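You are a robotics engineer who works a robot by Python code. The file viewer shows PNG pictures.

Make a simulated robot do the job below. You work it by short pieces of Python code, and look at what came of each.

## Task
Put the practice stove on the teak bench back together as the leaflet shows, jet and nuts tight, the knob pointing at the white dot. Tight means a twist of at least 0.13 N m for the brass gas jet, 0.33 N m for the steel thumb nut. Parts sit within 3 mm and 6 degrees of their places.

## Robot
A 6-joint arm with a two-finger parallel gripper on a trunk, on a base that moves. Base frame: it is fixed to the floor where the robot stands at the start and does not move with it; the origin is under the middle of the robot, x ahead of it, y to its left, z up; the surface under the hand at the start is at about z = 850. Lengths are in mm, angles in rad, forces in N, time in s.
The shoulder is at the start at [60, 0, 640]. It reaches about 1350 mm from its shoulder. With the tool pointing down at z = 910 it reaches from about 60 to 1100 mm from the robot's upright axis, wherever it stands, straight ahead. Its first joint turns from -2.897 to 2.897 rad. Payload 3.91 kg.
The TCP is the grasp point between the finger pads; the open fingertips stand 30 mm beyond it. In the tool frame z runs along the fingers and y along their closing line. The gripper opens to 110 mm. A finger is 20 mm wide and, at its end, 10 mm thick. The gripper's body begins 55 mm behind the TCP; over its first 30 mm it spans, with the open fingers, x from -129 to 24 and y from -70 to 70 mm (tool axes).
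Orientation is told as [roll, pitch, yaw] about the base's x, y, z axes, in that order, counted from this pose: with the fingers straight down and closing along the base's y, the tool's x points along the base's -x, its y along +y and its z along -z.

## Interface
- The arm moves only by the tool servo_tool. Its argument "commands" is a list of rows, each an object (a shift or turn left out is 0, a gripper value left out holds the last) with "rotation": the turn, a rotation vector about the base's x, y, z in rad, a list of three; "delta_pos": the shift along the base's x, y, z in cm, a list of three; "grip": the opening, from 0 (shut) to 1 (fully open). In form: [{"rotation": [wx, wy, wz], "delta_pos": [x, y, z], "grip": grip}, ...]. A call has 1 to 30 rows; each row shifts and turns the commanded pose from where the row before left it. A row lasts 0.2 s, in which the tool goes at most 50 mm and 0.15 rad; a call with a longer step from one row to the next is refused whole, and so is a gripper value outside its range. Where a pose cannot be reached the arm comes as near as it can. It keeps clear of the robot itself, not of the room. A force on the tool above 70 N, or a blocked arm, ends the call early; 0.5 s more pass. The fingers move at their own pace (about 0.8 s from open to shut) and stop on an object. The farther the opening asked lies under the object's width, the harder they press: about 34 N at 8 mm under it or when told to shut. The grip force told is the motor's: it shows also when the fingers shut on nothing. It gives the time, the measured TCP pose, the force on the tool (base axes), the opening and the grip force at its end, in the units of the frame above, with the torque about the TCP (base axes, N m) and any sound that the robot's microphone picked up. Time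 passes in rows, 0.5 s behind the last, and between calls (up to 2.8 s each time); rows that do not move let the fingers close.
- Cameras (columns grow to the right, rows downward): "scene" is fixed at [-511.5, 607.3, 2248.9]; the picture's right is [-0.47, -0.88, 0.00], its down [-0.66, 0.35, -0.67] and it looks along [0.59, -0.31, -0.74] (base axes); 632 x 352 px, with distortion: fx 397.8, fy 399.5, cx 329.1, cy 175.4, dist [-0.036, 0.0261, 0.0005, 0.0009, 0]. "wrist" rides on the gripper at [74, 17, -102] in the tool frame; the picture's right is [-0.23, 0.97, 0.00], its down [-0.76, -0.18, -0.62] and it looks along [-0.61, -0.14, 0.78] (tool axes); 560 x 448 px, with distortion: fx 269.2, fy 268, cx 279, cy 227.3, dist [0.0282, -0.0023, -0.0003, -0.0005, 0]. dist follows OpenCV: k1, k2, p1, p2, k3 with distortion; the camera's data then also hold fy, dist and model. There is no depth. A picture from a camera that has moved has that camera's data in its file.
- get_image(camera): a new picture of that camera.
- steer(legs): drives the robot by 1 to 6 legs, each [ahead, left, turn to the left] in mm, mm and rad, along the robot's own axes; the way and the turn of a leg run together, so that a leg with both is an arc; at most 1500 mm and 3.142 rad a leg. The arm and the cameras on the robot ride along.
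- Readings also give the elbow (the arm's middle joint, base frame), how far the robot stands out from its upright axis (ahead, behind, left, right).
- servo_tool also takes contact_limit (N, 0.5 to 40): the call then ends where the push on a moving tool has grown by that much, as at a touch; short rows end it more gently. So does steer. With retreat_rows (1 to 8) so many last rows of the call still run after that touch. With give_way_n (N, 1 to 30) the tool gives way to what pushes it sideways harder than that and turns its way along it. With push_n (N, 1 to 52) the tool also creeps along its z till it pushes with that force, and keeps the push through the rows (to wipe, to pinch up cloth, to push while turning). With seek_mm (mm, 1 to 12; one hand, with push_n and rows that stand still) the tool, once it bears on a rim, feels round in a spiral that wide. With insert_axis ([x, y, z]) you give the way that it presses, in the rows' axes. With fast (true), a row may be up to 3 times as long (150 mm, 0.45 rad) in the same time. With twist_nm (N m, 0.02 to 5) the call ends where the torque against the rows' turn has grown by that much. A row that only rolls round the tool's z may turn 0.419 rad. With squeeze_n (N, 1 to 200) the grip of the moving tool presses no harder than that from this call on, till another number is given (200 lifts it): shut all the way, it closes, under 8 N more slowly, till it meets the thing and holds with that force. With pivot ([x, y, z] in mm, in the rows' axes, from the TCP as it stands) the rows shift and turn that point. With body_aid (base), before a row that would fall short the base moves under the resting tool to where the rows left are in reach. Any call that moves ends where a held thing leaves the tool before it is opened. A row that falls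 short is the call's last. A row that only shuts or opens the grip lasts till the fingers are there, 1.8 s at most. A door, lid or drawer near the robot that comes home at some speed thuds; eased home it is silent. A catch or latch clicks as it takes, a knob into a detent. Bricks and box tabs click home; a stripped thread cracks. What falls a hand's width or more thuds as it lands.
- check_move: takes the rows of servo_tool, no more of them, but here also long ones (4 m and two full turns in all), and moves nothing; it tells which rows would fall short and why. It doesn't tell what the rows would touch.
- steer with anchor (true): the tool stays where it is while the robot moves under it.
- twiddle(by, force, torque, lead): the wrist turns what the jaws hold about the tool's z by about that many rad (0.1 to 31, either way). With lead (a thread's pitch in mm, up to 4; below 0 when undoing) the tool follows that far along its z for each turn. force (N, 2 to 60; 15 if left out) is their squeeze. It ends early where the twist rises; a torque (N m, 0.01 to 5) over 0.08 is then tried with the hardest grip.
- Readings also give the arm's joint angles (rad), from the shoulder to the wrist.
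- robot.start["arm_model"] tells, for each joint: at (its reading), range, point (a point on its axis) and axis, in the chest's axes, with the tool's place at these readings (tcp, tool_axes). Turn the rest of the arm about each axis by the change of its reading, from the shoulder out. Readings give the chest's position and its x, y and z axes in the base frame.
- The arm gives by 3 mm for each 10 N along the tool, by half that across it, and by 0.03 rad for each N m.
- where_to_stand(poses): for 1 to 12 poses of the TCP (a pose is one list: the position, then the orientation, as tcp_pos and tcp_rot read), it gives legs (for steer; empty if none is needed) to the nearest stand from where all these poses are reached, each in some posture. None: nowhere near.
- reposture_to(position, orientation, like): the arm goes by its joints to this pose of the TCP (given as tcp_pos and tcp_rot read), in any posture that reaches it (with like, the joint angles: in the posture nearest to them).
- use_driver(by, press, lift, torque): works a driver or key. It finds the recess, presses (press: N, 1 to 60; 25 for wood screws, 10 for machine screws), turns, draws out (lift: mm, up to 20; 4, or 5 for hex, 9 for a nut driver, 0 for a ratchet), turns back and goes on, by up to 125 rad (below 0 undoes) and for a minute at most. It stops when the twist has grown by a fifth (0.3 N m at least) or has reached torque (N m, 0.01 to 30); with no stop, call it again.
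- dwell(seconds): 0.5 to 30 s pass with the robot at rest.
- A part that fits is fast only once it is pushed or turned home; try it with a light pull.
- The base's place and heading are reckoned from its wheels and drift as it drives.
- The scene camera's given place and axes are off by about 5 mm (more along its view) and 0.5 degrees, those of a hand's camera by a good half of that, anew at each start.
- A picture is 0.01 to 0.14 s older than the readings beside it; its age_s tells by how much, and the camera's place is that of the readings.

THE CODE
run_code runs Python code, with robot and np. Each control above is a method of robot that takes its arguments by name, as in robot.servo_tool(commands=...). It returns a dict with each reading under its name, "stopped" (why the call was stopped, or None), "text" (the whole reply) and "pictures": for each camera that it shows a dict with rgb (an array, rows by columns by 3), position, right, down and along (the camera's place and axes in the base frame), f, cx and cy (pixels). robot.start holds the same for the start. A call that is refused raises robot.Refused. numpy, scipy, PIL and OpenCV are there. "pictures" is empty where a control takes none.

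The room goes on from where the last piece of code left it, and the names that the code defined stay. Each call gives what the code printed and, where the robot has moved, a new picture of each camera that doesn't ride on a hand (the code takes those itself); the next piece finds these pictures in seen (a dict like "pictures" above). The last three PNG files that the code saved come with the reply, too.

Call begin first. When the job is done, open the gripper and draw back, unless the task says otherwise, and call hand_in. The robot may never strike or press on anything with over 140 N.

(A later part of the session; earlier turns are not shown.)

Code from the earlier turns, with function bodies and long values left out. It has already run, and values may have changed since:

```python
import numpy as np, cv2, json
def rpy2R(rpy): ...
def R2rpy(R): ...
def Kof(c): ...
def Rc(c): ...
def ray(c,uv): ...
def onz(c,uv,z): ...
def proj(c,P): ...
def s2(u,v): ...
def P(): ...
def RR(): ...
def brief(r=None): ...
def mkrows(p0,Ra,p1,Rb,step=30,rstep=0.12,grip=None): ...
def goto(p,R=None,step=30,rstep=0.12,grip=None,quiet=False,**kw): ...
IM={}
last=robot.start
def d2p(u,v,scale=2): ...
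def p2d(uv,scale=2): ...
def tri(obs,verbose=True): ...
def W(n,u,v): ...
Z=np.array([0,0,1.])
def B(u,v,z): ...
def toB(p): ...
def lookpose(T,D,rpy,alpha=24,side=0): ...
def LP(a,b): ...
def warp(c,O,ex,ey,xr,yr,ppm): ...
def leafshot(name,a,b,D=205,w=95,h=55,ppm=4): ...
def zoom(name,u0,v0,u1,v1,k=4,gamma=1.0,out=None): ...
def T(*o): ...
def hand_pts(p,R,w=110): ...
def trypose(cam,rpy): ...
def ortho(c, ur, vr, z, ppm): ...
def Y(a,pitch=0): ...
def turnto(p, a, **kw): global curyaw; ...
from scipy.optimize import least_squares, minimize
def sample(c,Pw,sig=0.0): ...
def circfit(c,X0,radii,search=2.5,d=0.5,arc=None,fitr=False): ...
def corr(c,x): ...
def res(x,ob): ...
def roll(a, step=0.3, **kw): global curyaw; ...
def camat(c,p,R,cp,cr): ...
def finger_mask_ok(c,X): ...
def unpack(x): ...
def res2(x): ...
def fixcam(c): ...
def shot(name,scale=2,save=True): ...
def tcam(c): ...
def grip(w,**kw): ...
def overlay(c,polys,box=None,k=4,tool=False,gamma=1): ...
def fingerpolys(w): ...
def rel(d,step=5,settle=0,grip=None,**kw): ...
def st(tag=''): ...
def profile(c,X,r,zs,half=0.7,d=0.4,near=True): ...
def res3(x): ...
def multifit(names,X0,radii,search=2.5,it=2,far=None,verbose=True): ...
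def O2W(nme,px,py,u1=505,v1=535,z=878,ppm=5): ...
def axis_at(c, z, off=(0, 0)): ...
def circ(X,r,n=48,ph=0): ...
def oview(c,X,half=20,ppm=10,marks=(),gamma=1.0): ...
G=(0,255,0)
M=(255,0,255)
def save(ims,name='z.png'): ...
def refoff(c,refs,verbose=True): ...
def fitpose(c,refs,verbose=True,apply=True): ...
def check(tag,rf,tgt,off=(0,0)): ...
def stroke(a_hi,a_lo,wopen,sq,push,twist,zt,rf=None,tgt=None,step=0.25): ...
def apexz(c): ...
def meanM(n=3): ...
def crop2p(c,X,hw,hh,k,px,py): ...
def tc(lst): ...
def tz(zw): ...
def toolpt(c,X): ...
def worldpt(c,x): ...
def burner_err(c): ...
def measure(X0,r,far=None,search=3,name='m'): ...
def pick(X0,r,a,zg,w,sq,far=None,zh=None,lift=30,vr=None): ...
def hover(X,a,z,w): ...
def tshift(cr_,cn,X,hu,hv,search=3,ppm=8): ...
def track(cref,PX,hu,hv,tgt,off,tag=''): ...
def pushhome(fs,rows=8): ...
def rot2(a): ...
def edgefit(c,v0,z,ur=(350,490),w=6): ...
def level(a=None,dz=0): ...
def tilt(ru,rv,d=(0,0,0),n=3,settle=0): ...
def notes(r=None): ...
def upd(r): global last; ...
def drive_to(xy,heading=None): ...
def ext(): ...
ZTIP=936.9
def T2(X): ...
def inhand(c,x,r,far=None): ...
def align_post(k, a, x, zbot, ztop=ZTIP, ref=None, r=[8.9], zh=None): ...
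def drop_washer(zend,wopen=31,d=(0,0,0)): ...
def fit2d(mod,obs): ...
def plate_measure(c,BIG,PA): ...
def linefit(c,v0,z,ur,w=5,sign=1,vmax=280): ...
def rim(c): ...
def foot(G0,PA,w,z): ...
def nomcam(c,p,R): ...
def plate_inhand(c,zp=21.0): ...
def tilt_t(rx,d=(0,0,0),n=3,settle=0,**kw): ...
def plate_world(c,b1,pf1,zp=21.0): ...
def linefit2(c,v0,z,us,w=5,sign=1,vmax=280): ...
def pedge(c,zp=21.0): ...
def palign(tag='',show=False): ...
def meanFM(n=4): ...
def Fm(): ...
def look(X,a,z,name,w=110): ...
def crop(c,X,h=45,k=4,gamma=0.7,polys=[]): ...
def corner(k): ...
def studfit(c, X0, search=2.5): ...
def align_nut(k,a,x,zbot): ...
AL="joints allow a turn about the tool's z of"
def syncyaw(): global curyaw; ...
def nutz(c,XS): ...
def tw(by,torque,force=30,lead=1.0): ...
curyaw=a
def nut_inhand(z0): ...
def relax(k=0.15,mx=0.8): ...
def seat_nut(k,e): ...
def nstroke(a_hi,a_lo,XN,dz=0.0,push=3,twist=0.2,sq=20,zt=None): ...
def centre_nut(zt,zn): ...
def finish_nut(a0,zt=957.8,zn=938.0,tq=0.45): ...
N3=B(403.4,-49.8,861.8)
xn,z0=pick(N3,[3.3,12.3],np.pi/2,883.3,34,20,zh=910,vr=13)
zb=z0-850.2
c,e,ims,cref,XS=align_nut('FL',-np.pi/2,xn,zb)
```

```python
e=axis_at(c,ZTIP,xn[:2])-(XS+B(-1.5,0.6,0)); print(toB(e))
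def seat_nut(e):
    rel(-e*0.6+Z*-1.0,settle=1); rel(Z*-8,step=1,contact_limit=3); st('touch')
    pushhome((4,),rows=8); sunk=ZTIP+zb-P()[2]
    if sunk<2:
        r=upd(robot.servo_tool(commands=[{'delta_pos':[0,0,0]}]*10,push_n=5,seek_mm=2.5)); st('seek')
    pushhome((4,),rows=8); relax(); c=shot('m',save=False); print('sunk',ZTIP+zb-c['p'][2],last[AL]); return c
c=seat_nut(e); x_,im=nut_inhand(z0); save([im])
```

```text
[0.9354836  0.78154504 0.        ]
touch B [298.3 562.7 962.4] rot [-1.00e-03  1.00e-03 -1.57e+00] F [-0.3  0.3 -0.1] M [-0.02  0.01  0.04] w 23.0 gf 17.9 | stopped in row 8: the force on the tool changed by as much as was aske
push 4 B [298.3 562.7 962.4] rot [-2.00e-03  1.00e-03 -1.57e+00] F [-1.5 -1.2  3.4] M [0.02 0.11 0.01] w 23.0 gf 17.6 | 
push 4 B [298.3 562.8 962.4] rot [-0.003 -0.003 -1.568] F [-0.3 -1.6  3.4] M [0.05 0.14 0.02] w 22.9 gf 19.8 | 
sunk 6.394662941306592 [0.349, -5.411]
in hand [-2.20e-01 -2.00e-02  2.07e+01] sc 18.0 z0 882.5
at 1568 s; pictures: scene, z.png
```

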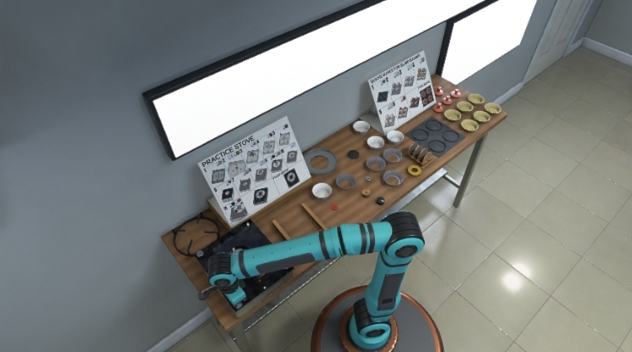

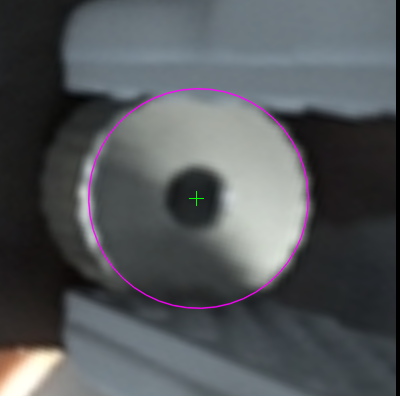

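```python
def nstroke(a_hi,a_lo,zt,zn,push=3,twist=0.2,sq=20):
    grip(33); rel(Z*1.0)
    roll(a_hi-curyaw,step=0.3,contact_limit=5)
    if last['stopped']: st('STOP'); return 'blocked'
    rel([0,0,0]); centre_nut(zt,zn)
    grip(0,squeeze_n=sq); st('shut')
    kw=dict(push_n=push) if push else {}
    y0=curyaw; n=int(np.ceil((curyaw-a_lo)/1.8)); da=(a_lo-curyaw)/n
    for i in range(n):
        roll(da,step=0.2,twist_nm=twist,**kw)
        if last['stopped']: break
    st('turned %.2f'%(curyaw-y0)); return last['stopped']
y0=curyaw; roll(-0.25,step=0.13,push_n=3,twist_nm=0.2); st('turned %.2f'%(curyaw-y0))
s=nstroke(1.55,-1.75,962,942); print(s)
grip(34,squeeze_n=200); rel(Z*2); c,X=centre_nut(961.5,941.3); i1=overlay(c,[],(430,390,690,620),4,gamma=0.8)
if not s:
    r=tw(22,0.45,force=15,lead=1.2)
c=shot('m',save=False); save([i1,overlay(c,[],(430,390,690,620),4,gamma=0.8)])
```

```text
turned -0.25 B [298.2 562.7 962.3] rot [-0.002  0.    -1.817] F [-1.3 -1.1  2.9] M [0.01 0.05 0.02] w 22.9 gf 19.9 | 
  nut [299.6 562.8 942. ] sc 18.5 err [0.61 0.26]
shut B [299.5 564.3 963.5] rot [0.003 0.002 1.55 ] F [1.9 2.9 1.5] M [ 0.06 -0.06  0.01] w 23.4 gf 19.7 | 
turned -3.30 B [299.4 563.4 962.3] rot [ 7.000e-03  1.000e-03 -1.753e+00] F [1.3 2.9 4.1] M [ 0.06 -0.02  0.01] w 23.7 gf 18.9 | 
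None
  nut [299.9 563.9 941.3] sc 26.8 err [-0.03 -0.61]
   NOTE: ['stopped: it turns too hard, or the strokes slip, at about 0.35 N m']
['joint angles: [-0.995, -0.147, 0.0, 1.923, -0.007, 1.372, 0.557]', 'fingers rolled: 16.458', 'strokes: 9', 'stopped: it turns too hard, or the strokes slip, at about 0.35 N m']
yaw 0.44 B [300.  564.4 960. ] rot [-0.012  0.006  0.436] F [-0.6  0.5 -0.6] M [-0.01  0.04 -0.01] w 37.0 gf 0.1 | it turns too hard, or the strokes slip, at about 0.35 N m
at 1663 s; pictures: scene, z.png
```

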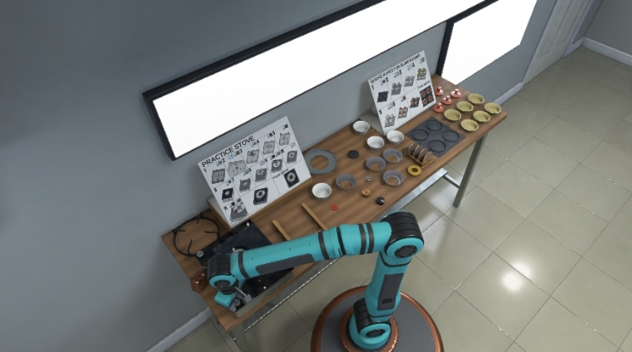

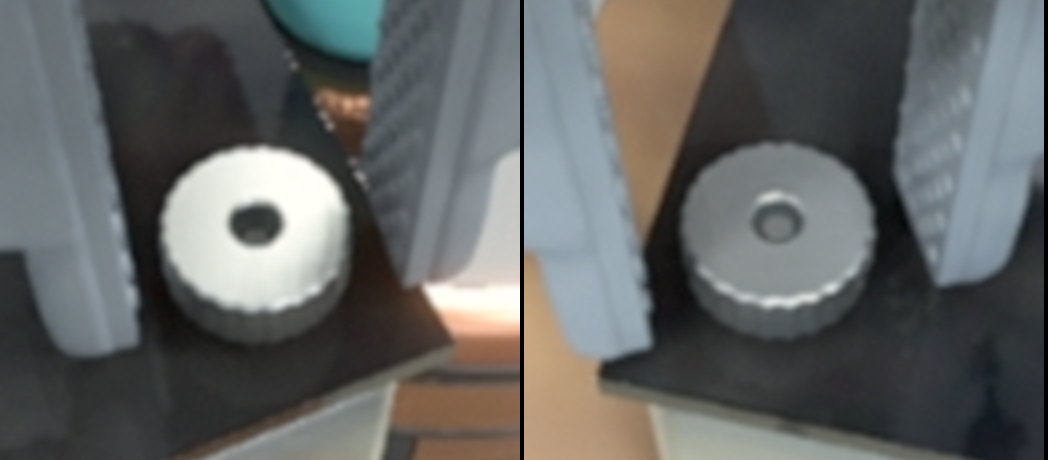

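```python
def finish_nut(a0,zt=958.3,zn=938.0,n=4):
    if abs(a0-curyaw)>0.05: roll(a0-curyaw,step=0.3,contact_limit=5); rel([0,0,0])
    c,X=centre_nut(zt,zn)
    grip(0,squeeze_n=200); st('grip')
    for i in range(n):
        m=max(0,last['moment'][2]); y0=curyaw; roll(-0.35,step=0.1,twist_nm=max(0.12,0.48-m)); st('turned %.2f'%(curyaw-y0))
        if last['stopped'] or last['moment'][2]>0.41: break
    return last['stopped']
s=finish_nut(0.44)
r=tw(1.0,0.45)
```

```text
nut [299.5 564.  938. ] sc 18.6 err [ 0.01 -0.16]
grip B [300.4 563.5 958.5] rot [-0.011  0.006  0.436] F [-1.4  0.2  0.7] M [ 0.07  0.03 -0.01] w 22.3 gf 33.5 | 
turned -0.33 B [300.4 563.4 958.5] rot [-0.006  0.008  0.105] F [-1.9 -1.7  1.3] M [ 0.08 -0.03  0.45] w 22.3 gf 33.7 | 
['joint angles: [-0.991, -0.145, 0.0, 1.925, -0.002, 1.372, 1.072]', 'fingers rolled: 0.0', 'strokes: 2', 'stopped: the twist at the wrist rose to the torque asked for']
yaw -0.08 B [300.9 563.2 958.8] rot [-0.011  0.004 -0.085] F [-0.7 -0.2  0.6] M [-0.   -0.01 -0.01] w 35.1 gf 0.2 | the twist at the wrist rose to the torque asked for
at 1675 s; pictures: scene
```

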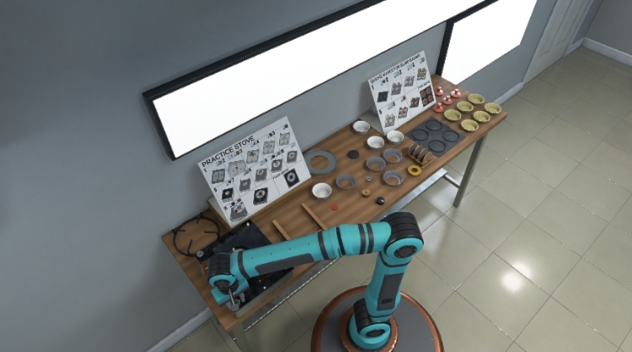

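```python
rel(Z*75,step=15); turnto(B(400,200,1040),np.pi/2,grip=34/110)
turnto(B(420,-200,1040),np.pi/2,grip=1.0); goto(B(420,-200,1010),Y(np.pi/2),quiet=True); rel([0,0,0]); c=shot('n4',2)
save([oview(c,B(420,-230,862),150,3)])
```

```text
at 1686 s; pictures: scene, n4.png, z.png
```

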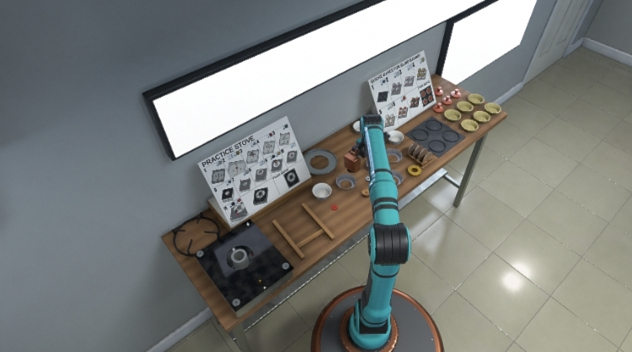

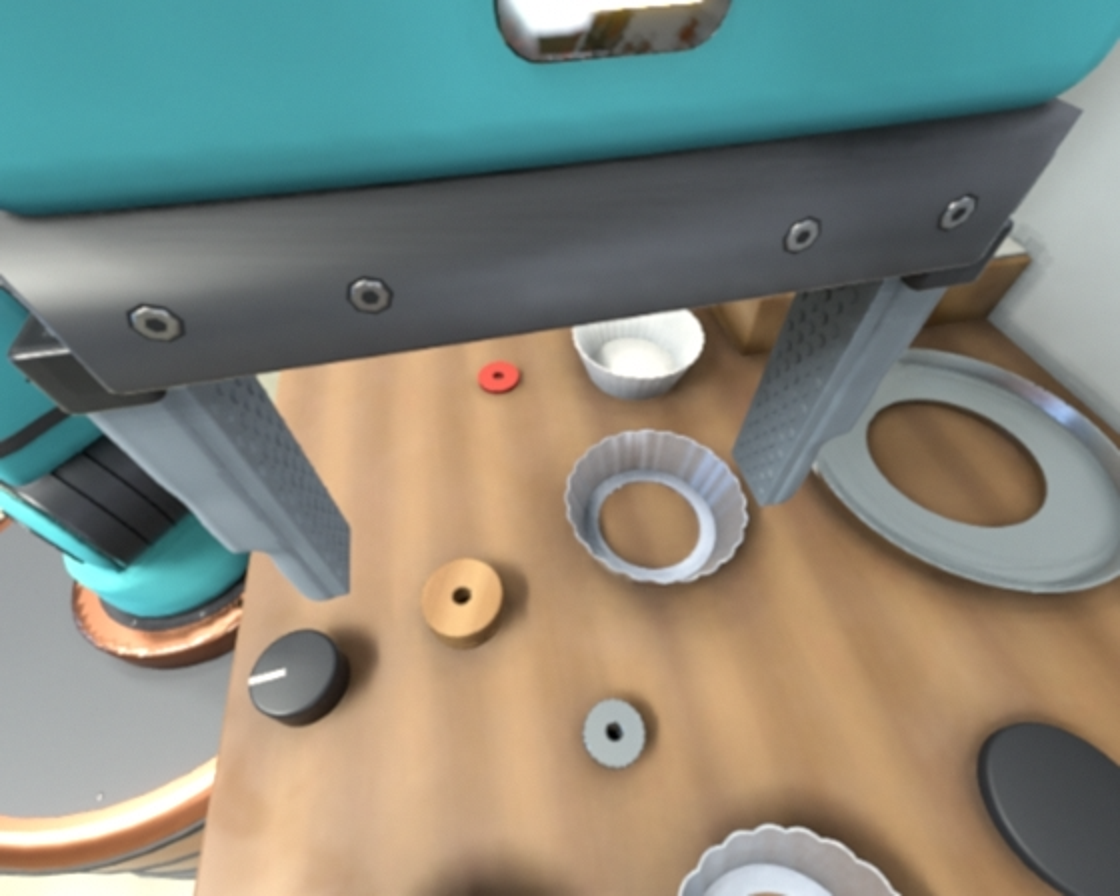

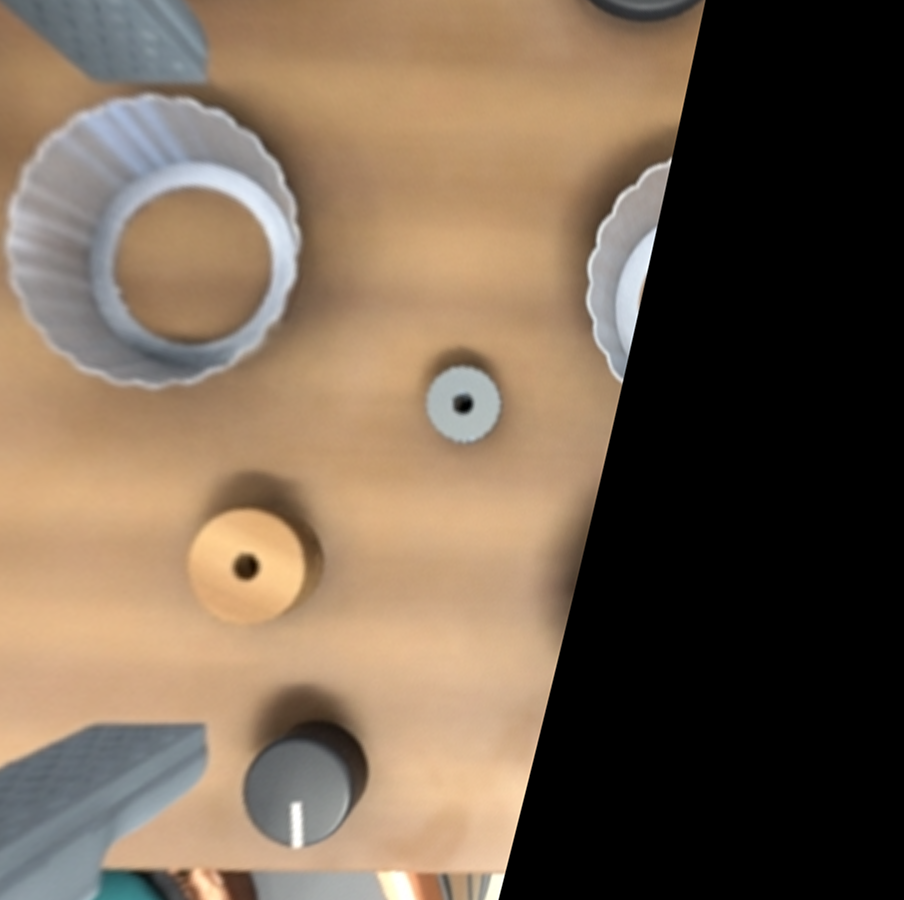

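```python
N4=B(435.3,-234.3,861.8)
xn,z0=pick(N4,[3.3,12.3],np.pi/2,883.3,34,20,zh=915,vr=13); zb=z0-850.2
c,e,ims,cref,XS=align_nut('BR',np.pi/2,xn,zb); st(); save(ims,'z2.png')
```

```text
hover err [ 0.19 -0.21] sc 15.9
low err [0.93 0.62] sc 16.2
at B [ 435.  -234.5  882.8] rot [-0.003  0.006  1.575] F [1.1 0.4 0.4] M [ 0.01 -0.02  0.01] w 34.4 gf 0.0 | 
grip B [ 435.1 -235.7  883.1] rot [-1.000e-03  4.000e-03  1.575e+00] F [-1.4 -0.2  0.6] M [0. 0. 0.] w 22.8 gf 19.1 | 
in hand [-0.22 -0.29 21.93] z 883.74
lift B [ 433.8 -235.9  912. ] rot [-1.000e-03  4.000e-03  1.575e+00] F [-0.  -0.1 -0.7] M [-0.   -0.02 -0.01] w 22.8 gf 18.6 | 
in hand [-0.28 -0.31 21.93] sc 14.7
 hover off [-1.25 -0.93] sc 9.0 r 2.96 err [-0.55  2.25]
    err [ 0.04 -0.19] match 0.65 z 982.1
    err [-0.41 -0.95] match 0.57 z 975.0
    err [-0.21  0.69] match 0.60 z 972.8
 B [549.6 345.3 972.7] rot [ 1.000e-03 -1.000e-03  1.572e+00] F [-0.2 -0.1 -1.5] M [-0.02 -0.01 -0.01] w 22.9 gf 19.0 |
at 1707 s; pictures: scene, z.png, z2.png
```

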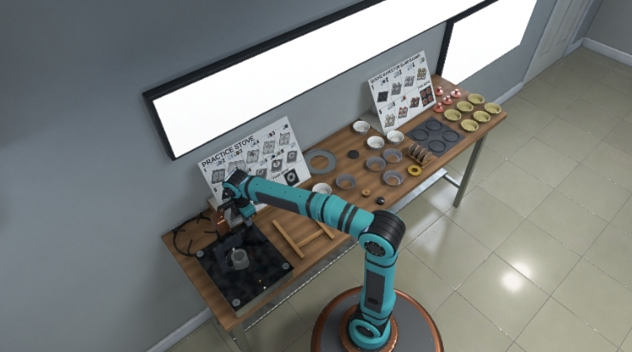

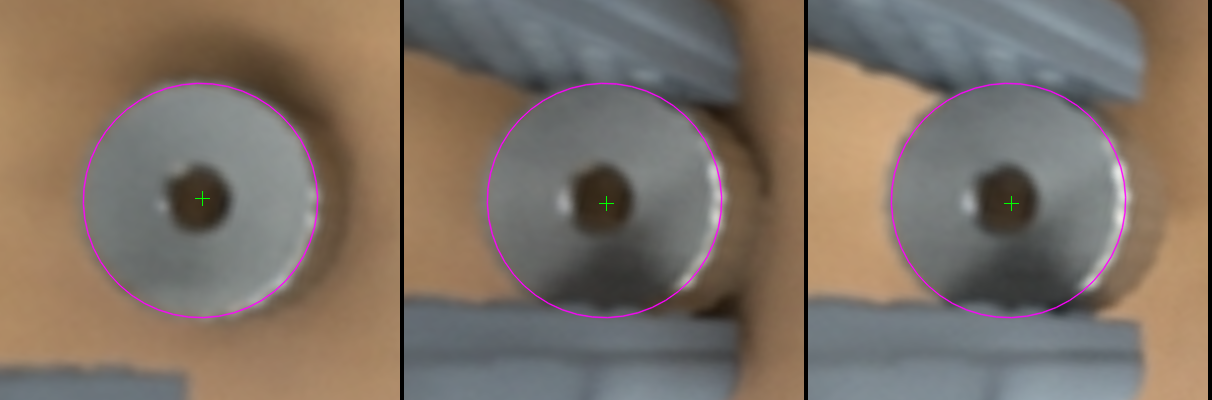

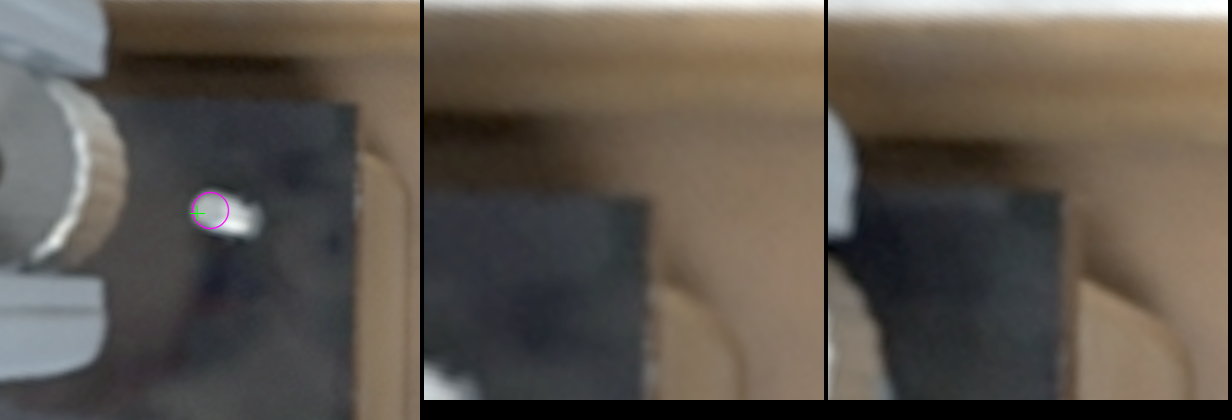

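```python
c=seat_nut(e); x_,im=nut_inhand(z0); save([im])
```

```text
touch B [550.5 345.2 967.9] rot [ 3.000e-03 -1.000e-03  1.572e+00] F [-0.6  0.5 -1.6] M [ 0.03 -0.02  0.03] w 22.9 gf 19.4 | stopped in row 6: the force on the tool changed by as much as was aske
push 4 B [549.8 345.4 962.5] rot [ 0.003 -0.002  1.572] F [0.1 2.6 0.5] M [0.03 0.09 0.01] w 22.5 gf 18.3 | 
push 4 B [549.8 345.4 962.5] rot [ 3.000e-03 -1.000e-03  1.572e+00] F [-1.7  1.6  3.3] M [ 0.03  0.04 -0.02] w 22.5 gf 17.7 | 
sunk 7.944408276884474 [4.189, -1.745]
in hand [-0.94 -0.14 21.93] sc 16.2 z0 883.7
at 1713 s; pictures: scene, z.png
```

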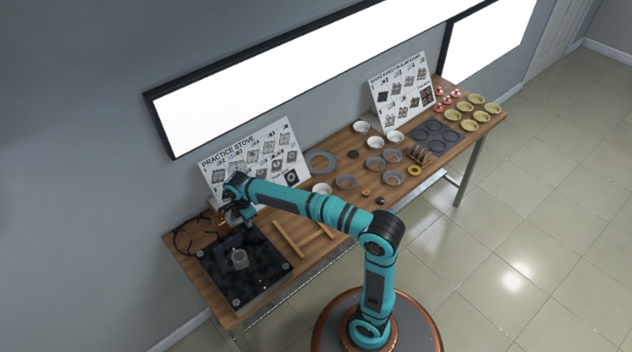

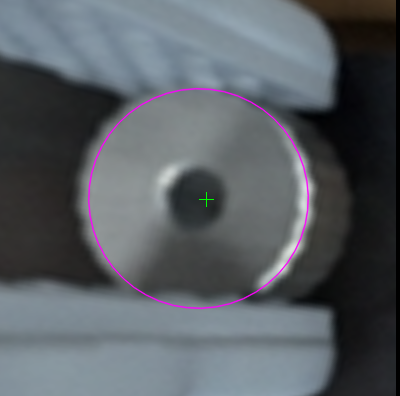

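```python
y0=curyaw; roll(-0.12,step=0.12,push_n=3,twist_nm=0.2); st()
s=nstroke(2.9,1.45,962,942); print(s)
grip(33); rel(Z*1); roll(2.9-curyaw,step=0.3,contact_limit=5); rel([0,0,0]); st(); c=shot('br1',2)
```

```text
B [549.8 345.4 962.5] rot [ 0.002 -0.003  1.449] F [-1.2  0.6  3.1] M [0.04 0.03 0.02] w 22.5 gf 17.9 | 
  nut [550.6 345.2 942. ] sc 27.6 err [ 0.36 -0.75]
shut B [550.3 345.9 962.5] rot [ 0.    -0.003  2.894] F [-2.6  0.3  0.4] M [ 0.04 -0.03  0.05] w 22.8 gf 19.1 | 
turned -1.45 B [550.4 346.1 962.2] rot [-1.000e-03 -3.000e-03  1.445e+00] F [1.  3.2 2.5] M [ 0.02 -0.    0.01] w 22.8 gf 18.7 | 
None
 B [550.1 345.2 961.5] rot [-0.004 -0.008 -3.376] F [-0.5 -0.1 -0.1] M [-0.   -0.01 -0.03] w 32.9 gf 0.0 |
at 1723 s; pictures: scene, br1.png
```

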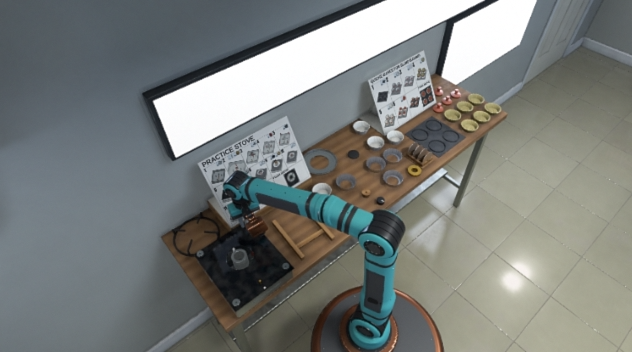

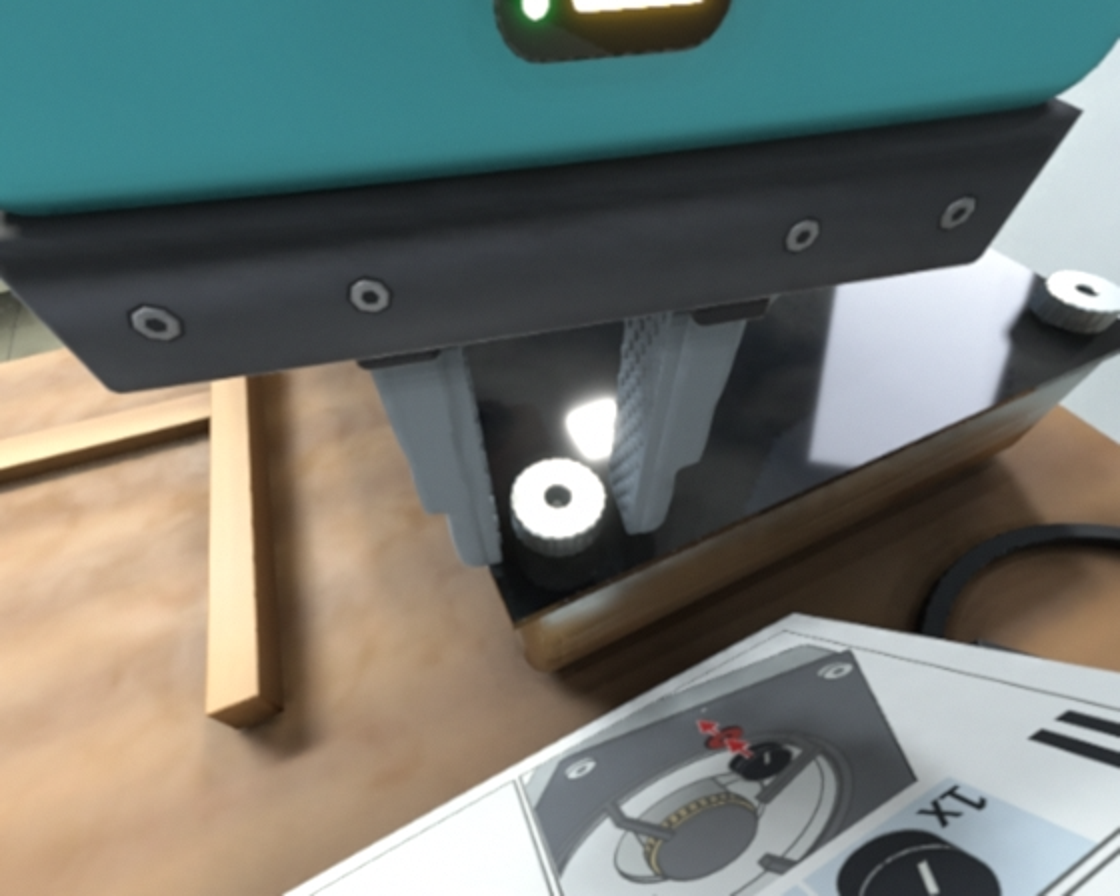

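```python
for i in range(16):
    zn=max(938,941.7-0.3*i); s=nstroke(2.9,1.45,max(958.6,zn+20.3),zn,push=3 if i<3 else 0,twist=0.22)
    if s: break
print(i,s); c=shot('m',save=False); save([overlay(c,[],(430,390,690,620),4,gamma=0.8)])
```

```text
nut [549.7 344.7 941.7] sc 27.2 err [0.1  0.07]
shut B [549.8 344.5 962. ] rot [1.000e-03 1.000e-03 2.896e+00] F [-2.6  1.   0.2] M [ 0.03  0.   -0.03] w 23.5 gf 18.7 | 
turned -1.44 B [550.  344.6 961.8] rot [0.    0.    1.451] F [-2.5  0.9  2.7] M [ 0.01 -0.04  0.03] w 23.5 gf 19.2 | 
  nut [550.1 345.1 941.4] sc 26.4 err [ 0.52 -0.57]
shut B [549.5 344.1 961.3] rot [-0.005 -0.005  2.897] F [-1.7  0.3  0.5] M [ 0.02 -0.06  0.  ] w 24.1 gf 19.1 | 
turned -1.46 B [550.9 346.7 961.1] rot [-0.003 -0.005  1.442] F [2.1 4.  2.7] M [ 0.01 -0.    0.02] w 24.1 gf 19.3 | 
  nut [550.7 345.2 941.1] sc 26.0 err [-0.3   0.71]
shut B [550.3 344.6 961. ] rot [-0.005 -0.007  2.906] F [-1.6  1.   0.3] M [-0.02 -0.04 -0.02] w 23.9 gf 19.2 | 
turned -1.46 B [550.  344.6 960.7] rot [-0.002 -0.005  1.45 ] F [-2.5  0.9  3.1] M [ 0.01 -0.01  0.04] w 23.9 gf 19.2 | 
  nut [549.7 344.3 940.8] sc 24.7 err [ 0.33 -0.07]
shut B [549.7 343.7 960.9] rot [-2.0e-03 -7.0e-03  2.9e+00] F [-0.9  0.9  0.1] M [0.04 0.04 0.03] w 23.8 gf 18.8 | 
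turned -1.46 B [550.6 345.4 959.8] rot [-0.003 -0.002  1.441] F [2.9 3.  0.4] M [ 0.04 -0.03  0.02] w 23.8 gf 18.5 | 
  nut [549.6 344.7 940.5] sc 24.3 err [-0.35 -0.59]
shut B [551.1 345.2 961.1] rot [-2.000e-03 -5.000e-03  2.901e+00] F [ 1.9 -0.6  0.8] M [ 0.02 -0.01  0.03] w 23.2 gf 18.1 | 
turned -1.45 B [550.8 345.1 960.9] rot [ 0.004 -0.002  1.453] F [-1.8  0.2  1.3] M [ 0.03 -0.01 -0.02] w 23.2 gf 17.3 | 
  nut [550.1 344.7 940.2] sc 24.0 err [0.16 0.19]
shut B [550.7 344.7 961. ] rot [-1.000e-03 -2.000e-03  2.895e+00] F [ 1.3 -1.1  0.6] M [ 0.05 -0.02  0.03] w 22.8 gf 19.5 | 
turned -1.45 B [550.1 345.  959.2] rot [ 0.002 -0.002  1.447] F [ 2.3 -2.5  0.5] M [0.02 0.01 0.04] w 22.5 gf 18.8 | 
  nut [550.4 344.6 939.9] sc 24.2 err [-0.42 -0.12]
shut B [550.4 346.  961.4] rot [-6.000e-03 -2.000e-03  2.899e+00] F [ 2.3 -1.6  0.3] M [ 0.04 -0.08  0.05] w 22.9 gf 19.2 | 
turned -1.46 B [549.9 345.9 961.2] rot [-4.000e-03  1.000e-03  1.444e+00] F [ 1.7 -2.4  0.8] M [ 0.   -0.03  0.03] w 22.9 gf 19.4 | 
  nut [549.5 345.  939.6] sc 24.2 err [ 0.4  -0.02]
shut B [549.4 345.  960.7] rot [-0.003 -0.004  2.902] F [-1.3 -0.5 -0.3] M [ 0.06 -0.04  0.02] w 23.9 gf 19.4 | 
turned -1.47 B [549.3 345.  960.5] rot [-1.000e-03 -4.000e-03  1.441e+00] F [ 1.  -1.7  0.3] M [-0.01 -0.01 -0.03] w 23.7 gf 19.0 | 
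  nut [549.2 345.  939.3] sc 23.9 err [ 0.01 -0.38]
shut B [549.2 345.6 958.9] rot [ 0.000e+00 -2.000e-03  2.899e+00] F [ 2.1 -2.3  0.4] M [ 0.05 -0.01  0.02] w 23.9 gf 19.7 | 
turned -1.45 B [549.  345.6 958.6] rot [-0.004 -0.002  1.453] F [ 1.9 -2.4  0.5] M [-0.01 -0.07 -0.01] w 24.0 gf 19.1 | 
  nut [549.3 345.1 939. ] sc 24.0 err [ 0.22 -0.  ]
shut B [551.  344.5 958.5] rot [-0.003 -0.003  2.895] F [ 1.5 -1.2 -0.2] M [ 0.08 -0.09  0.02] w 24.3 gf 19.4 | 
turned -1.45 B [551.2 344.8 958.3] rot [-0.005 -0.002  1.448] F [ 1.8 -2.5  0.2] M [ 0.06 -0.06  0.03] w 24.3 gf 19.1 | 
  nut [548.8 345.9 938.7] sc 23.9 err [0.55 0.88]
shut B [550.5 343.6 958.8] rot [-4.000e-03 -2.000e-03  2.901e+00] F [-1.2  0.8  1.1] M [ 0.02 -0.01  0.  ] w 23.7 gf 19.3 | 
turned -1.46 B [550.8 344.4 958.7] rot [-0.002 -0.004  1.445] F [3.4 1.8 0.8] M [ 0.06 -0.04  0.01] w 23.6 gf 19.3 | 
  nut [548.6 345.5 938.4] sc 24.6 err [-0.69  0.15]
shut B [549.4 345.  958.7] rot [-2.000e-03 -5.000e-03  2.901e+00] F [-1.8  0.2  0.2] M [-0.01  0.   -0.01] w 23.2 gf 18.2 | 
turned -1.45 B [549.7 344.9 958.6] rot [ 1.000e-03 -3.000e-03  1.454e+00] F [ 0.9  1.5 -0.1] M [ 0.03 -0.04  0.16] w 22.7 gf 17.7 | 
  nut [548.4 345.6 938.1] sc 24.0 err [ 0.86 -0.94]
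shut B [549.9 345.2 957.3] rot [ 1.000e-03 -3.000e-03  2.893e+00] F [ 1.3 -1.2  0. ] M [ 0.04 -0.06  0.  ] w 23.1 gf 19.5 | 
turned -0.33 B [550.1 345.3 957.2] rot [-1.000e-03 -4.000e-03  2.562e+00] F [-0.4  0.7  0.5] M [ 0.    0.02 -0.03] w 22.8 gf 17.2 | stopped in row 3: the torque grew by the amount asked; the commanded p
12 stopped in row 3: the torque grew by the amount asked; the commanded pose is now the measured one
at 1809 s; pictures: scene, z.png
```

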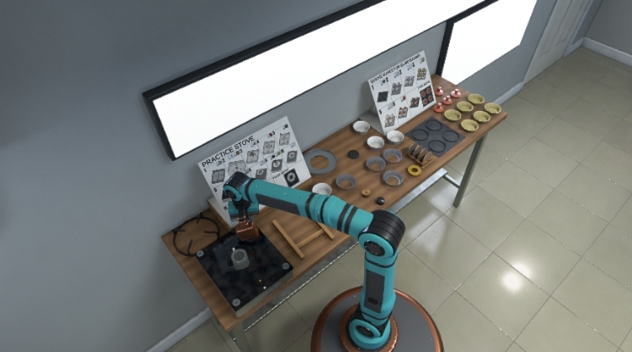

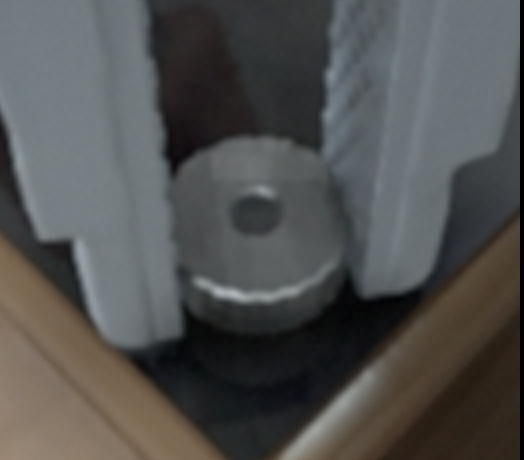

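```python
grip(33); rel(Z*1.5)
s=finish_nut(2.9,zt=958.6); print(s, last['moment'])
```

```text
nut [549.9 345.1 938. ] sc 24.5 err [0.25 0.4 ]
grip B [549.8 345.9 957.7] rot [-0.003 -0.003  2.902] F [-1.4  0.6 -0.2] M [ 0.14 -0.15 -0.02] w 23.7 gf 34.1 | 
turned -0.35 B [550.  345.8 957.7] rot [1.000e-03 0.000e+00 2.558e+00] F [ 3.3 -2.5 -0.9] M [-0.03  0.02  0.19] w 22.5 gf 34.3 | 
turned -0.35 B [550.2 345.9 957.7] rot [ 3.000e-03 -2.000e-03  2.209e+00] F [-2.   1.1  0.2] M [ 0.02 -0.04  0.28] w 22.2 gf 33.9 | 
turned -0.34 B [549.8 345.4 958.7] rot [ 1.000e-03 -2.000e-03  1.869e+00] F [-2.4  0.5 -0.2] M [ 0.06 -0.05  0.33] w 22.2 gf 34.0 | 
turned -0.35 B [549.8 345.5 958.7] rot [0.002 0.003 1.517] F [-1.5  0.7 -0.4] M [ 0.01 -0.04  0.36] w 22.3 gf 33.9 | 
None [0.02, -0.04, 0.36]
at 1819 s; pictures: scene
```

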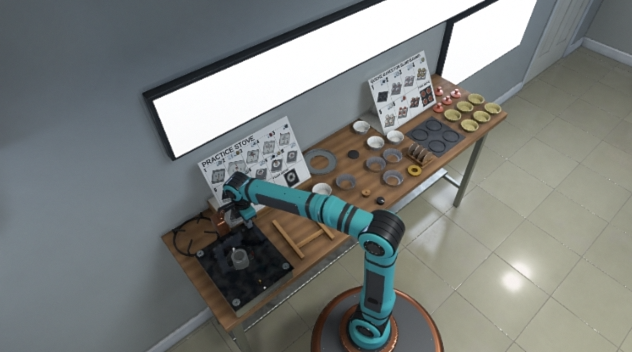

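```python
def finish_nut(a0,zt=958.6,zn=938.0,n=4,goal=0.42):
    if abs(a0-curyaw)>0.05: roll(a0-curyaw,step=0.3,contact_limit=5); rel([0,0,0])
    c,X=centre_nut(zt,zn)
    grip(0,squeeze_n=200); st('grip'); ms=[]
    for i in range(n):
        m=max(0,last['moment'][2]); y0=curyaw; roll(-0.35,step=0.09,twist_nm=max(0.15,0.6-m)); st('turned %.2f'%(curyaw-y0)); ms.append(last['moment'][2])
        if last['stopped'] or last['moment'][2]>=goal: break
    return ms
grip(33); rel(Z*1.5)
ms=finish_nut(2.9); print(ms)
```

```text
nut [548.8 345.1 938. ] sc 24.1 err [-0.31 -0.32]
grip B [549.5 345.7 958.1] rot [-0.004 -0.005  2.888] F [-1.7  1.2  0.2] M [ 0.02 -0.01  0.  ] w 23.5 gf 34.0 | 
turned -0.35 B [549.8 345.7 958. ] rot [-1.000e-03  1.000e-03  2.542e+00] F [ 2.2 -1.6 -0.2] M [-0.1  -0.01  0.15] w 23.6 gf 34.3 | 
turned -0.34 B [548.7 344.8 958.6] rot [ 1.000e-03 -1.000e-03  2.201e+00] F [-2.2  0.5  0.4] M [ 0.06 -0.    0.42] w 22.5 gf 34.1 | 
[0.15, 0.42]
at 1826 s; pictures: scene
```

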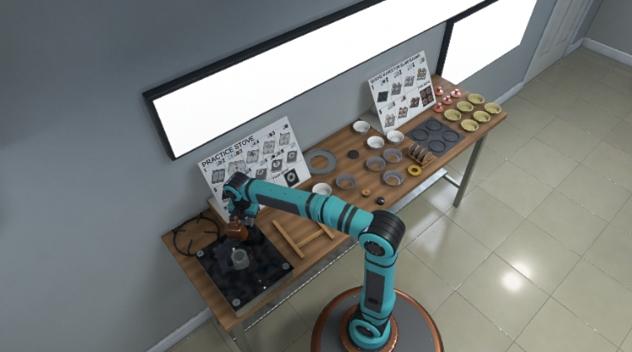

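```python
r=tw(0.5,0.45)
if abs(curyaw-np.pi/2)<1.4:
    roll(np.pi/2-curyaw,step=0.3,contact_limit=5)
    rel(Z*60,step=15); turnto(B(296,349.5,1020),0.9,grip=34/110); goto(B(296,349.5,975),Y(0.9),step=15,quiet=True); rel([0,0,0]); centre_nut(962,938)
    ms=finish_nut(0.9,n=5); print(ms)
```

```text
['joint angles: [-0.374, -0.049, 0.0, 1.827, -0.007, 1.361, -1.304]', 'fingers rolled: 0.506', 'strokes: 1']
yaw 1.67 B [548.6 344.9 959. ] rot [0.    0.007 1.675] F [-0.4 -0.5 -0.3] M [0.   0.   0.01] w 35.5 gf 0.1 | 
  nut [295.1 349.6 938. ] sc 15.6 err [-0.82  0.94]
  nut [296.  350.3 938. ] sc 14.5 err [-0.85 -1.02]
grip B [295.7 349.6 957.3] rot [0.001 0.001 0.904] F [-0.7 -1.6 -0.1] M [-0.01 -0.04  0.04] w 23.6 gf 33.9 | 
turned -0.35 B [296.2 350.2 957.3] rot [0.002 0.003 0.552] F [-3.4  0.6  0.2] M [0.08 0.12 0.11] w 23.1 gf 34.0 | 
turned -0.33 B [296.4 350.  957.3] rot [0.002 0.003 0.218] F [-1.4  2.7 -0.1] M [-0.03  0.01  0.53] w 22.4 gf 33.5 | 
[0.11, 0.53]
at 1843 s; pictures: scene
```

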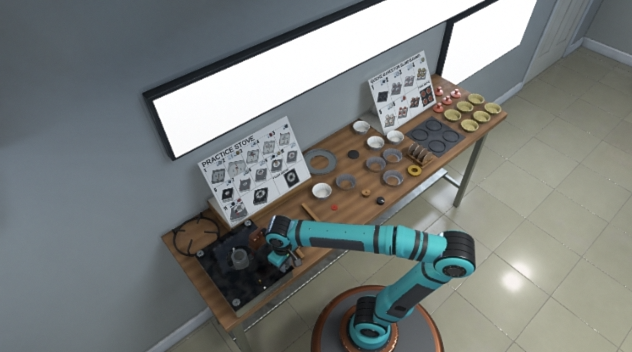

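```python
grip(34); rel(Z*65,step=15)
turnto(B(400,345,1025),np.pi/2); turnto(B(549.6,345.2,1025),np.pi/2); goto(B(549.6,345.2,975),Y(np.pi/2),step=15,quiet=True); rel([0,0,0]); centre_nut(961,938)
ms=finish_nut(2.9,n=4,goal=0.45); print(ms)
if max(ms)<0.45 and not last['stopped']:
    grip(34); rel(Z*1.5); ms=finish_nut(2.9,n=4,goal=0.45); print(ms)
grip(34); rel(Z*1.5); roll(np.pi/2-curyaw,step=0.3,contact_limit=5); rel(Z*65,step=15)
turnto(B(553.3,560.3,1025),np.pi/2); goto(B(553.3,560.3,975),Y(np.pi/2),step=15,quiet=True); rel([0,0,0]); centre_nut(961,938)
ms=finish_nut(np.pi/2,n=5,goal=0.42); print(ms)
grip(34); rel(Z*65,step=15)
```

```text
nut [549.8 344.1 938. ] sc 17.2 err [0.48 0.69]
  nut [549.1 345.6 938. ] sc 23.4 err [ 0.99 -1.33]
grip B [550.8 344.6 958.6] rot [0.000e+00 1.000e-03 2.902e+00] F [0.1 1.7 0.3] M [ 0.01  0.01 -0.01] w 23.8 gf 34.2 | 
turned -0.34 B [551.  344.5 958.5] rot [-3.000e-03  2.000e-03  2.558e+00] F [-1.8  1.   0.4] M [-0.06 -0.03  0.17] w 22.4 gf 34.3 | 
turned -0.11 B [550.9 344.5 958.5] rot [2.000e-03 2.000e-03 2.448e+00] F [-1.2 -0.   0.8] M [ 0.04  0.02 -0.34] w 22.3 gf 33.6 | stopped in row 3: the torque grew by the amount asked; the commanded p
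[0.17, -0.34]
  nut [554.9 559.  938. ] sc 17.0 err [-0.29  0.4 ]
  nut [553.7 559.1 938. ] sc 17.8 err [-0.46  0.35]
grip B [554.4 559.4 958. ] rot [-0.003  0.002  1.568] F [2.2 1.9 1. ] M [ 0.05 -0.06  0.01] w 23.3 gf 34.2 | 
turned -0.35 B [554.5 559.9 957.2] rot [-1.000e-03  3.000e-03  1.224e+00] F [-2.1 -2.3 -0.3] M [-0.06  0.05  0.15] w 23.4 gf 34.3 | 
turned -0.34 B [554.8 560.1 957.1] rot [0.    0.    0.887] F [-0.7 -0.2 -0.2] M [0.03 0.04 0.55] w 22.2 gf 34.2 | 
[0.15, 0.55]
at 1876 s; pictures: scene
```

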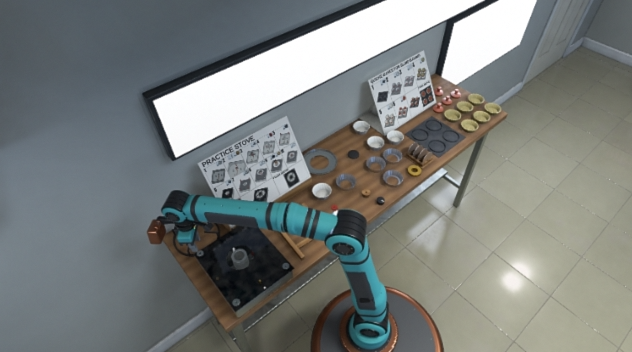

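```python
turnto(B(549.6,345.2,1025),np.pi/2); goto(B(549.6,345.2,975),Y(np.pi/2),step=15,quiet=True); rel([0,0,0]); centre_nut(961,938)
roll(2.55-curyaw,step=0.3,contact_limit=5); rel([0,0,0]); centre_nut(958.6,938); grip(0,squeeze_n=200); st('grip')
for i in range(7):
    y0=curyaw; roll(-0.14,step=0.05); st('turned %.2f'%(curyaw-y0))
    if last['moment'][2]>=0.44: break
grip(34); rel(Z*1.5); roll(np.pi/2-curyaw,step=0.3,contact_limit=5); rel(Z*65,step=15)
```

```text
nut [550.3 343.2 938. ] sc 18.1 err [-0.2   0.15]
  nut [550.1 344.3 938. ] sc 15.1 err [-0.77 -0.18]
grip B [549.4 344.7 957.9] rot [2.000e-03 1.000e-03 2.548e+00] F [1.1 1.9 0.6] M [-0.09  0.03 -0.05] w 22.3 gf 33.8 | 
turned -0.13 B [552.3 343.  958.9] rot [4.000e-03 1.000e-03 2.425e+00] F [ 1.4 -2.4  0.8] M [ 0.01 -0.02  0.45] w 22.1 gf 33.7 |
at 1890 s; pictures: scene
```

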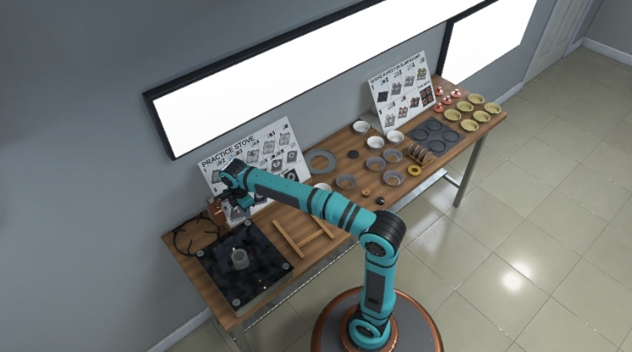

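```python
turnto(B(450,300,1040),np.pi/2,grip=1.0); turnto(B(480,-130,1040),0,grip=1.0)
goto(B(540,-130,1000),Y(0),quiet=True); rel([0,0,0]); c=shot('t1',2); st()
goto(B(625,-135,1000),Y(0),quiet=True,contact_limit=5); rel([0,0,0]); c=shot('t2',2); st(); print(toB(np.array(last['elbow'])))
```

```text
B [ 540.5 -130.1 1001.5] rot [ 0.007  0.    -0.006] F [ 0.5  0.1 -0.3] M [0. 0. 0.] w 109.7 gf 0.0 | 
 B [ 624.6 -136.7  999.8] rot [-0.006  0.     0.004] F [-0.2 -0.8 -0.4] M [-0.02  0.    0.02] w 109.7 gf 0.0 | 
[ 121.16282924   93.76528575 1224.8       ]
at 1902 s; pictures: scene, t1.png, t2.png
```

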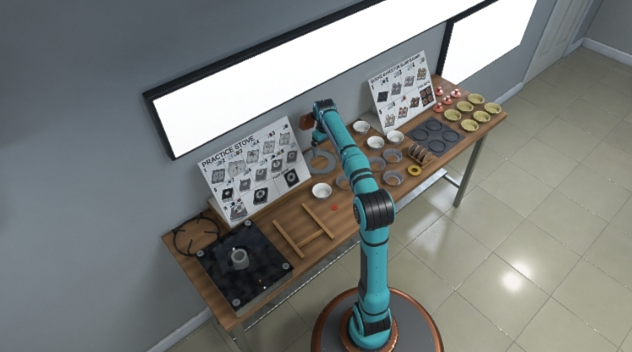

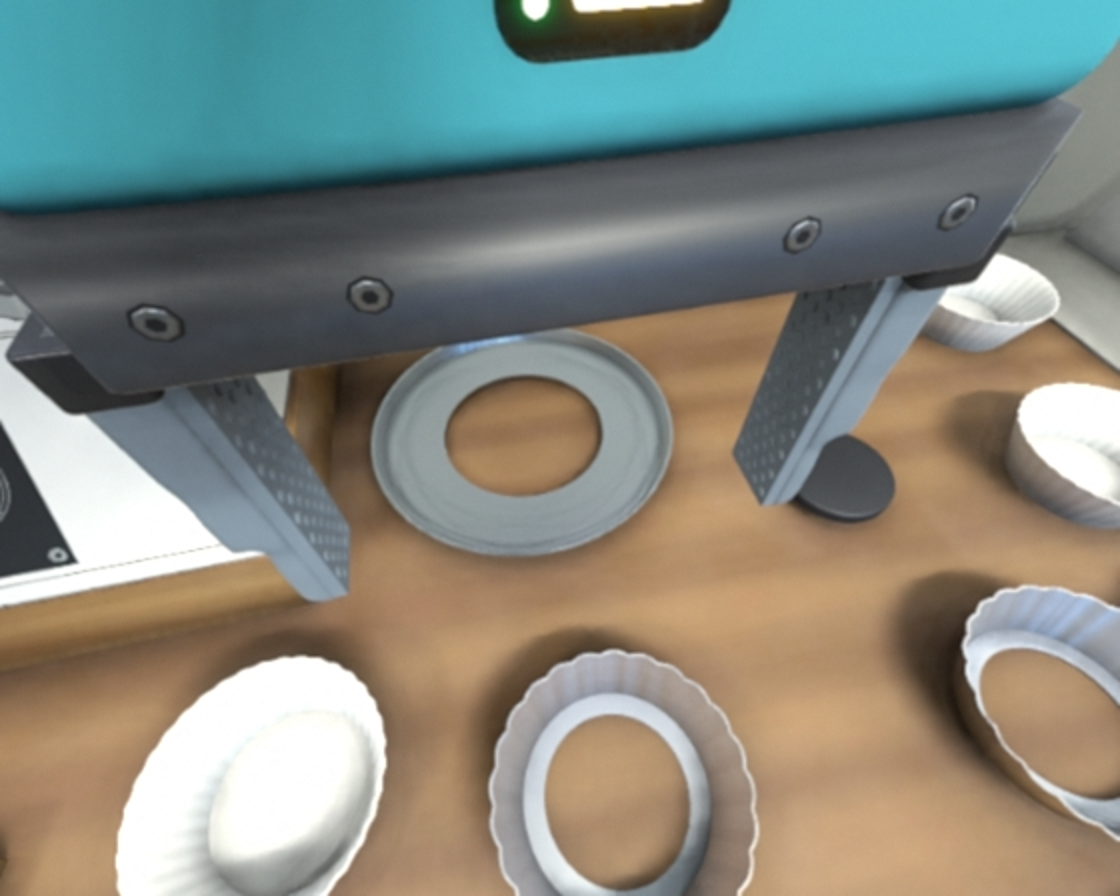

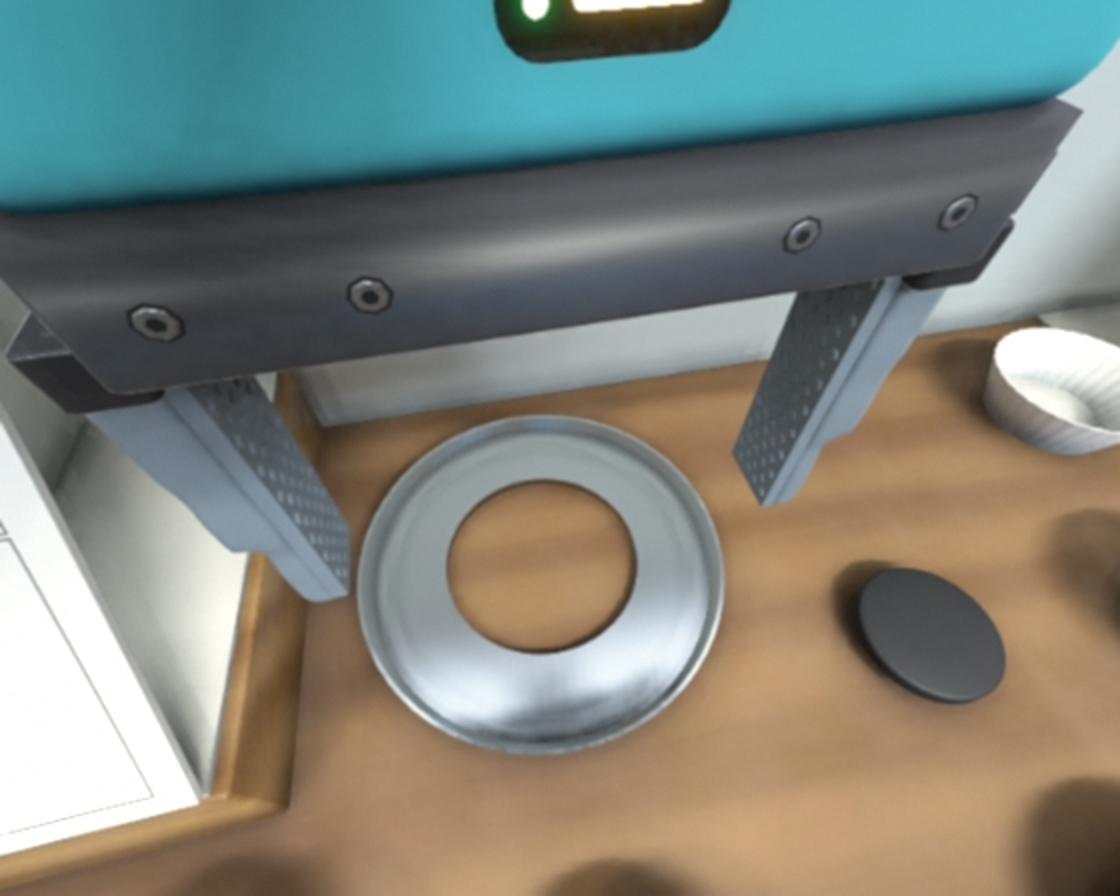

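```python
def rough(name,u,v,z): return onz(IM[name],d2p(u,v),z)
X0=rough('t2',542,560,853); print(toB(X0))
def circ3d(names,X0,r0,arc=None,d=0.5,zr=(0,)):
    th=np.linspace(0,2*np.pi,120,endpoint=False); e=np.stack([np.cos(th),np.sin(th),0*th],-1)
    def sc(x):
        s=0
        for n in names:
            c=IM[n]; X=x[:3]; uv=proj(c,X+e*x[3]); ok=(uv[:,0]>2)&(uv[:,0]<557)&(uv[:,1]>2)&(uv[:,1]<300)
            g=np.linalg.norm(sample(c,X+e*(x[3]+d))-sample(c,X+e*(x[3]-d)),axis=-1); s+=(np.sqrt(g)*ok).mean()
        return -s
    best=None
    for dz in zr:
        x0=np.r_[X0+Z*dz,r0]; o=minimize(sc,x0,method='Nelder-Mead',options=dict(xatol=.02,fatol=.001,initial_simplex=np.vstack([x0,x0+0.8*np.eye(4)])))
        if best is None or o.fun<best.fun: best=o
    print(toB(best.x[:3]).round(2),'r %.2f sc %.1f'%(best.x[3],-best.fun/len(names))); return best.x[:3],best.x[3]
X1,sc,r=circfit(IM['t2'],X0,[42],6,fitr=True); print(toB(X1),sc,r)
TH,rh=circ3d(['t1','t2','n4'],X1,r,zr=(-2,0,2,4))
TR,rr=circ3d(['t1','t2','n4'],TH+Z*6,81,zr=(-2,0,2,4))
ims=[oview(IM[n],TH,100,3,marks=[(circ(TH,rh),M),(circ(TR,rr),G)]) for n in['t1','t2','n4']]
save(ims)
save([overlay(IM['n4'],[],(800,330,1120,620),6),overlay(IM['t1'],[],(360,320,690,570),6)],'z2.png')
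```

```text
[ 670.06376723 -138.61596864  853.        ]
[ 667.86395337 -138.26709309  853.        ] 5.190093215673826 43.43781090722214
[ 671.18 -138.54  853.98] r 46.87 sc 7.2
[ 672.33 -135.98  863.55] r 83.74 sc 3.8
at 1902 s; pictures: z.png, z2.png
```

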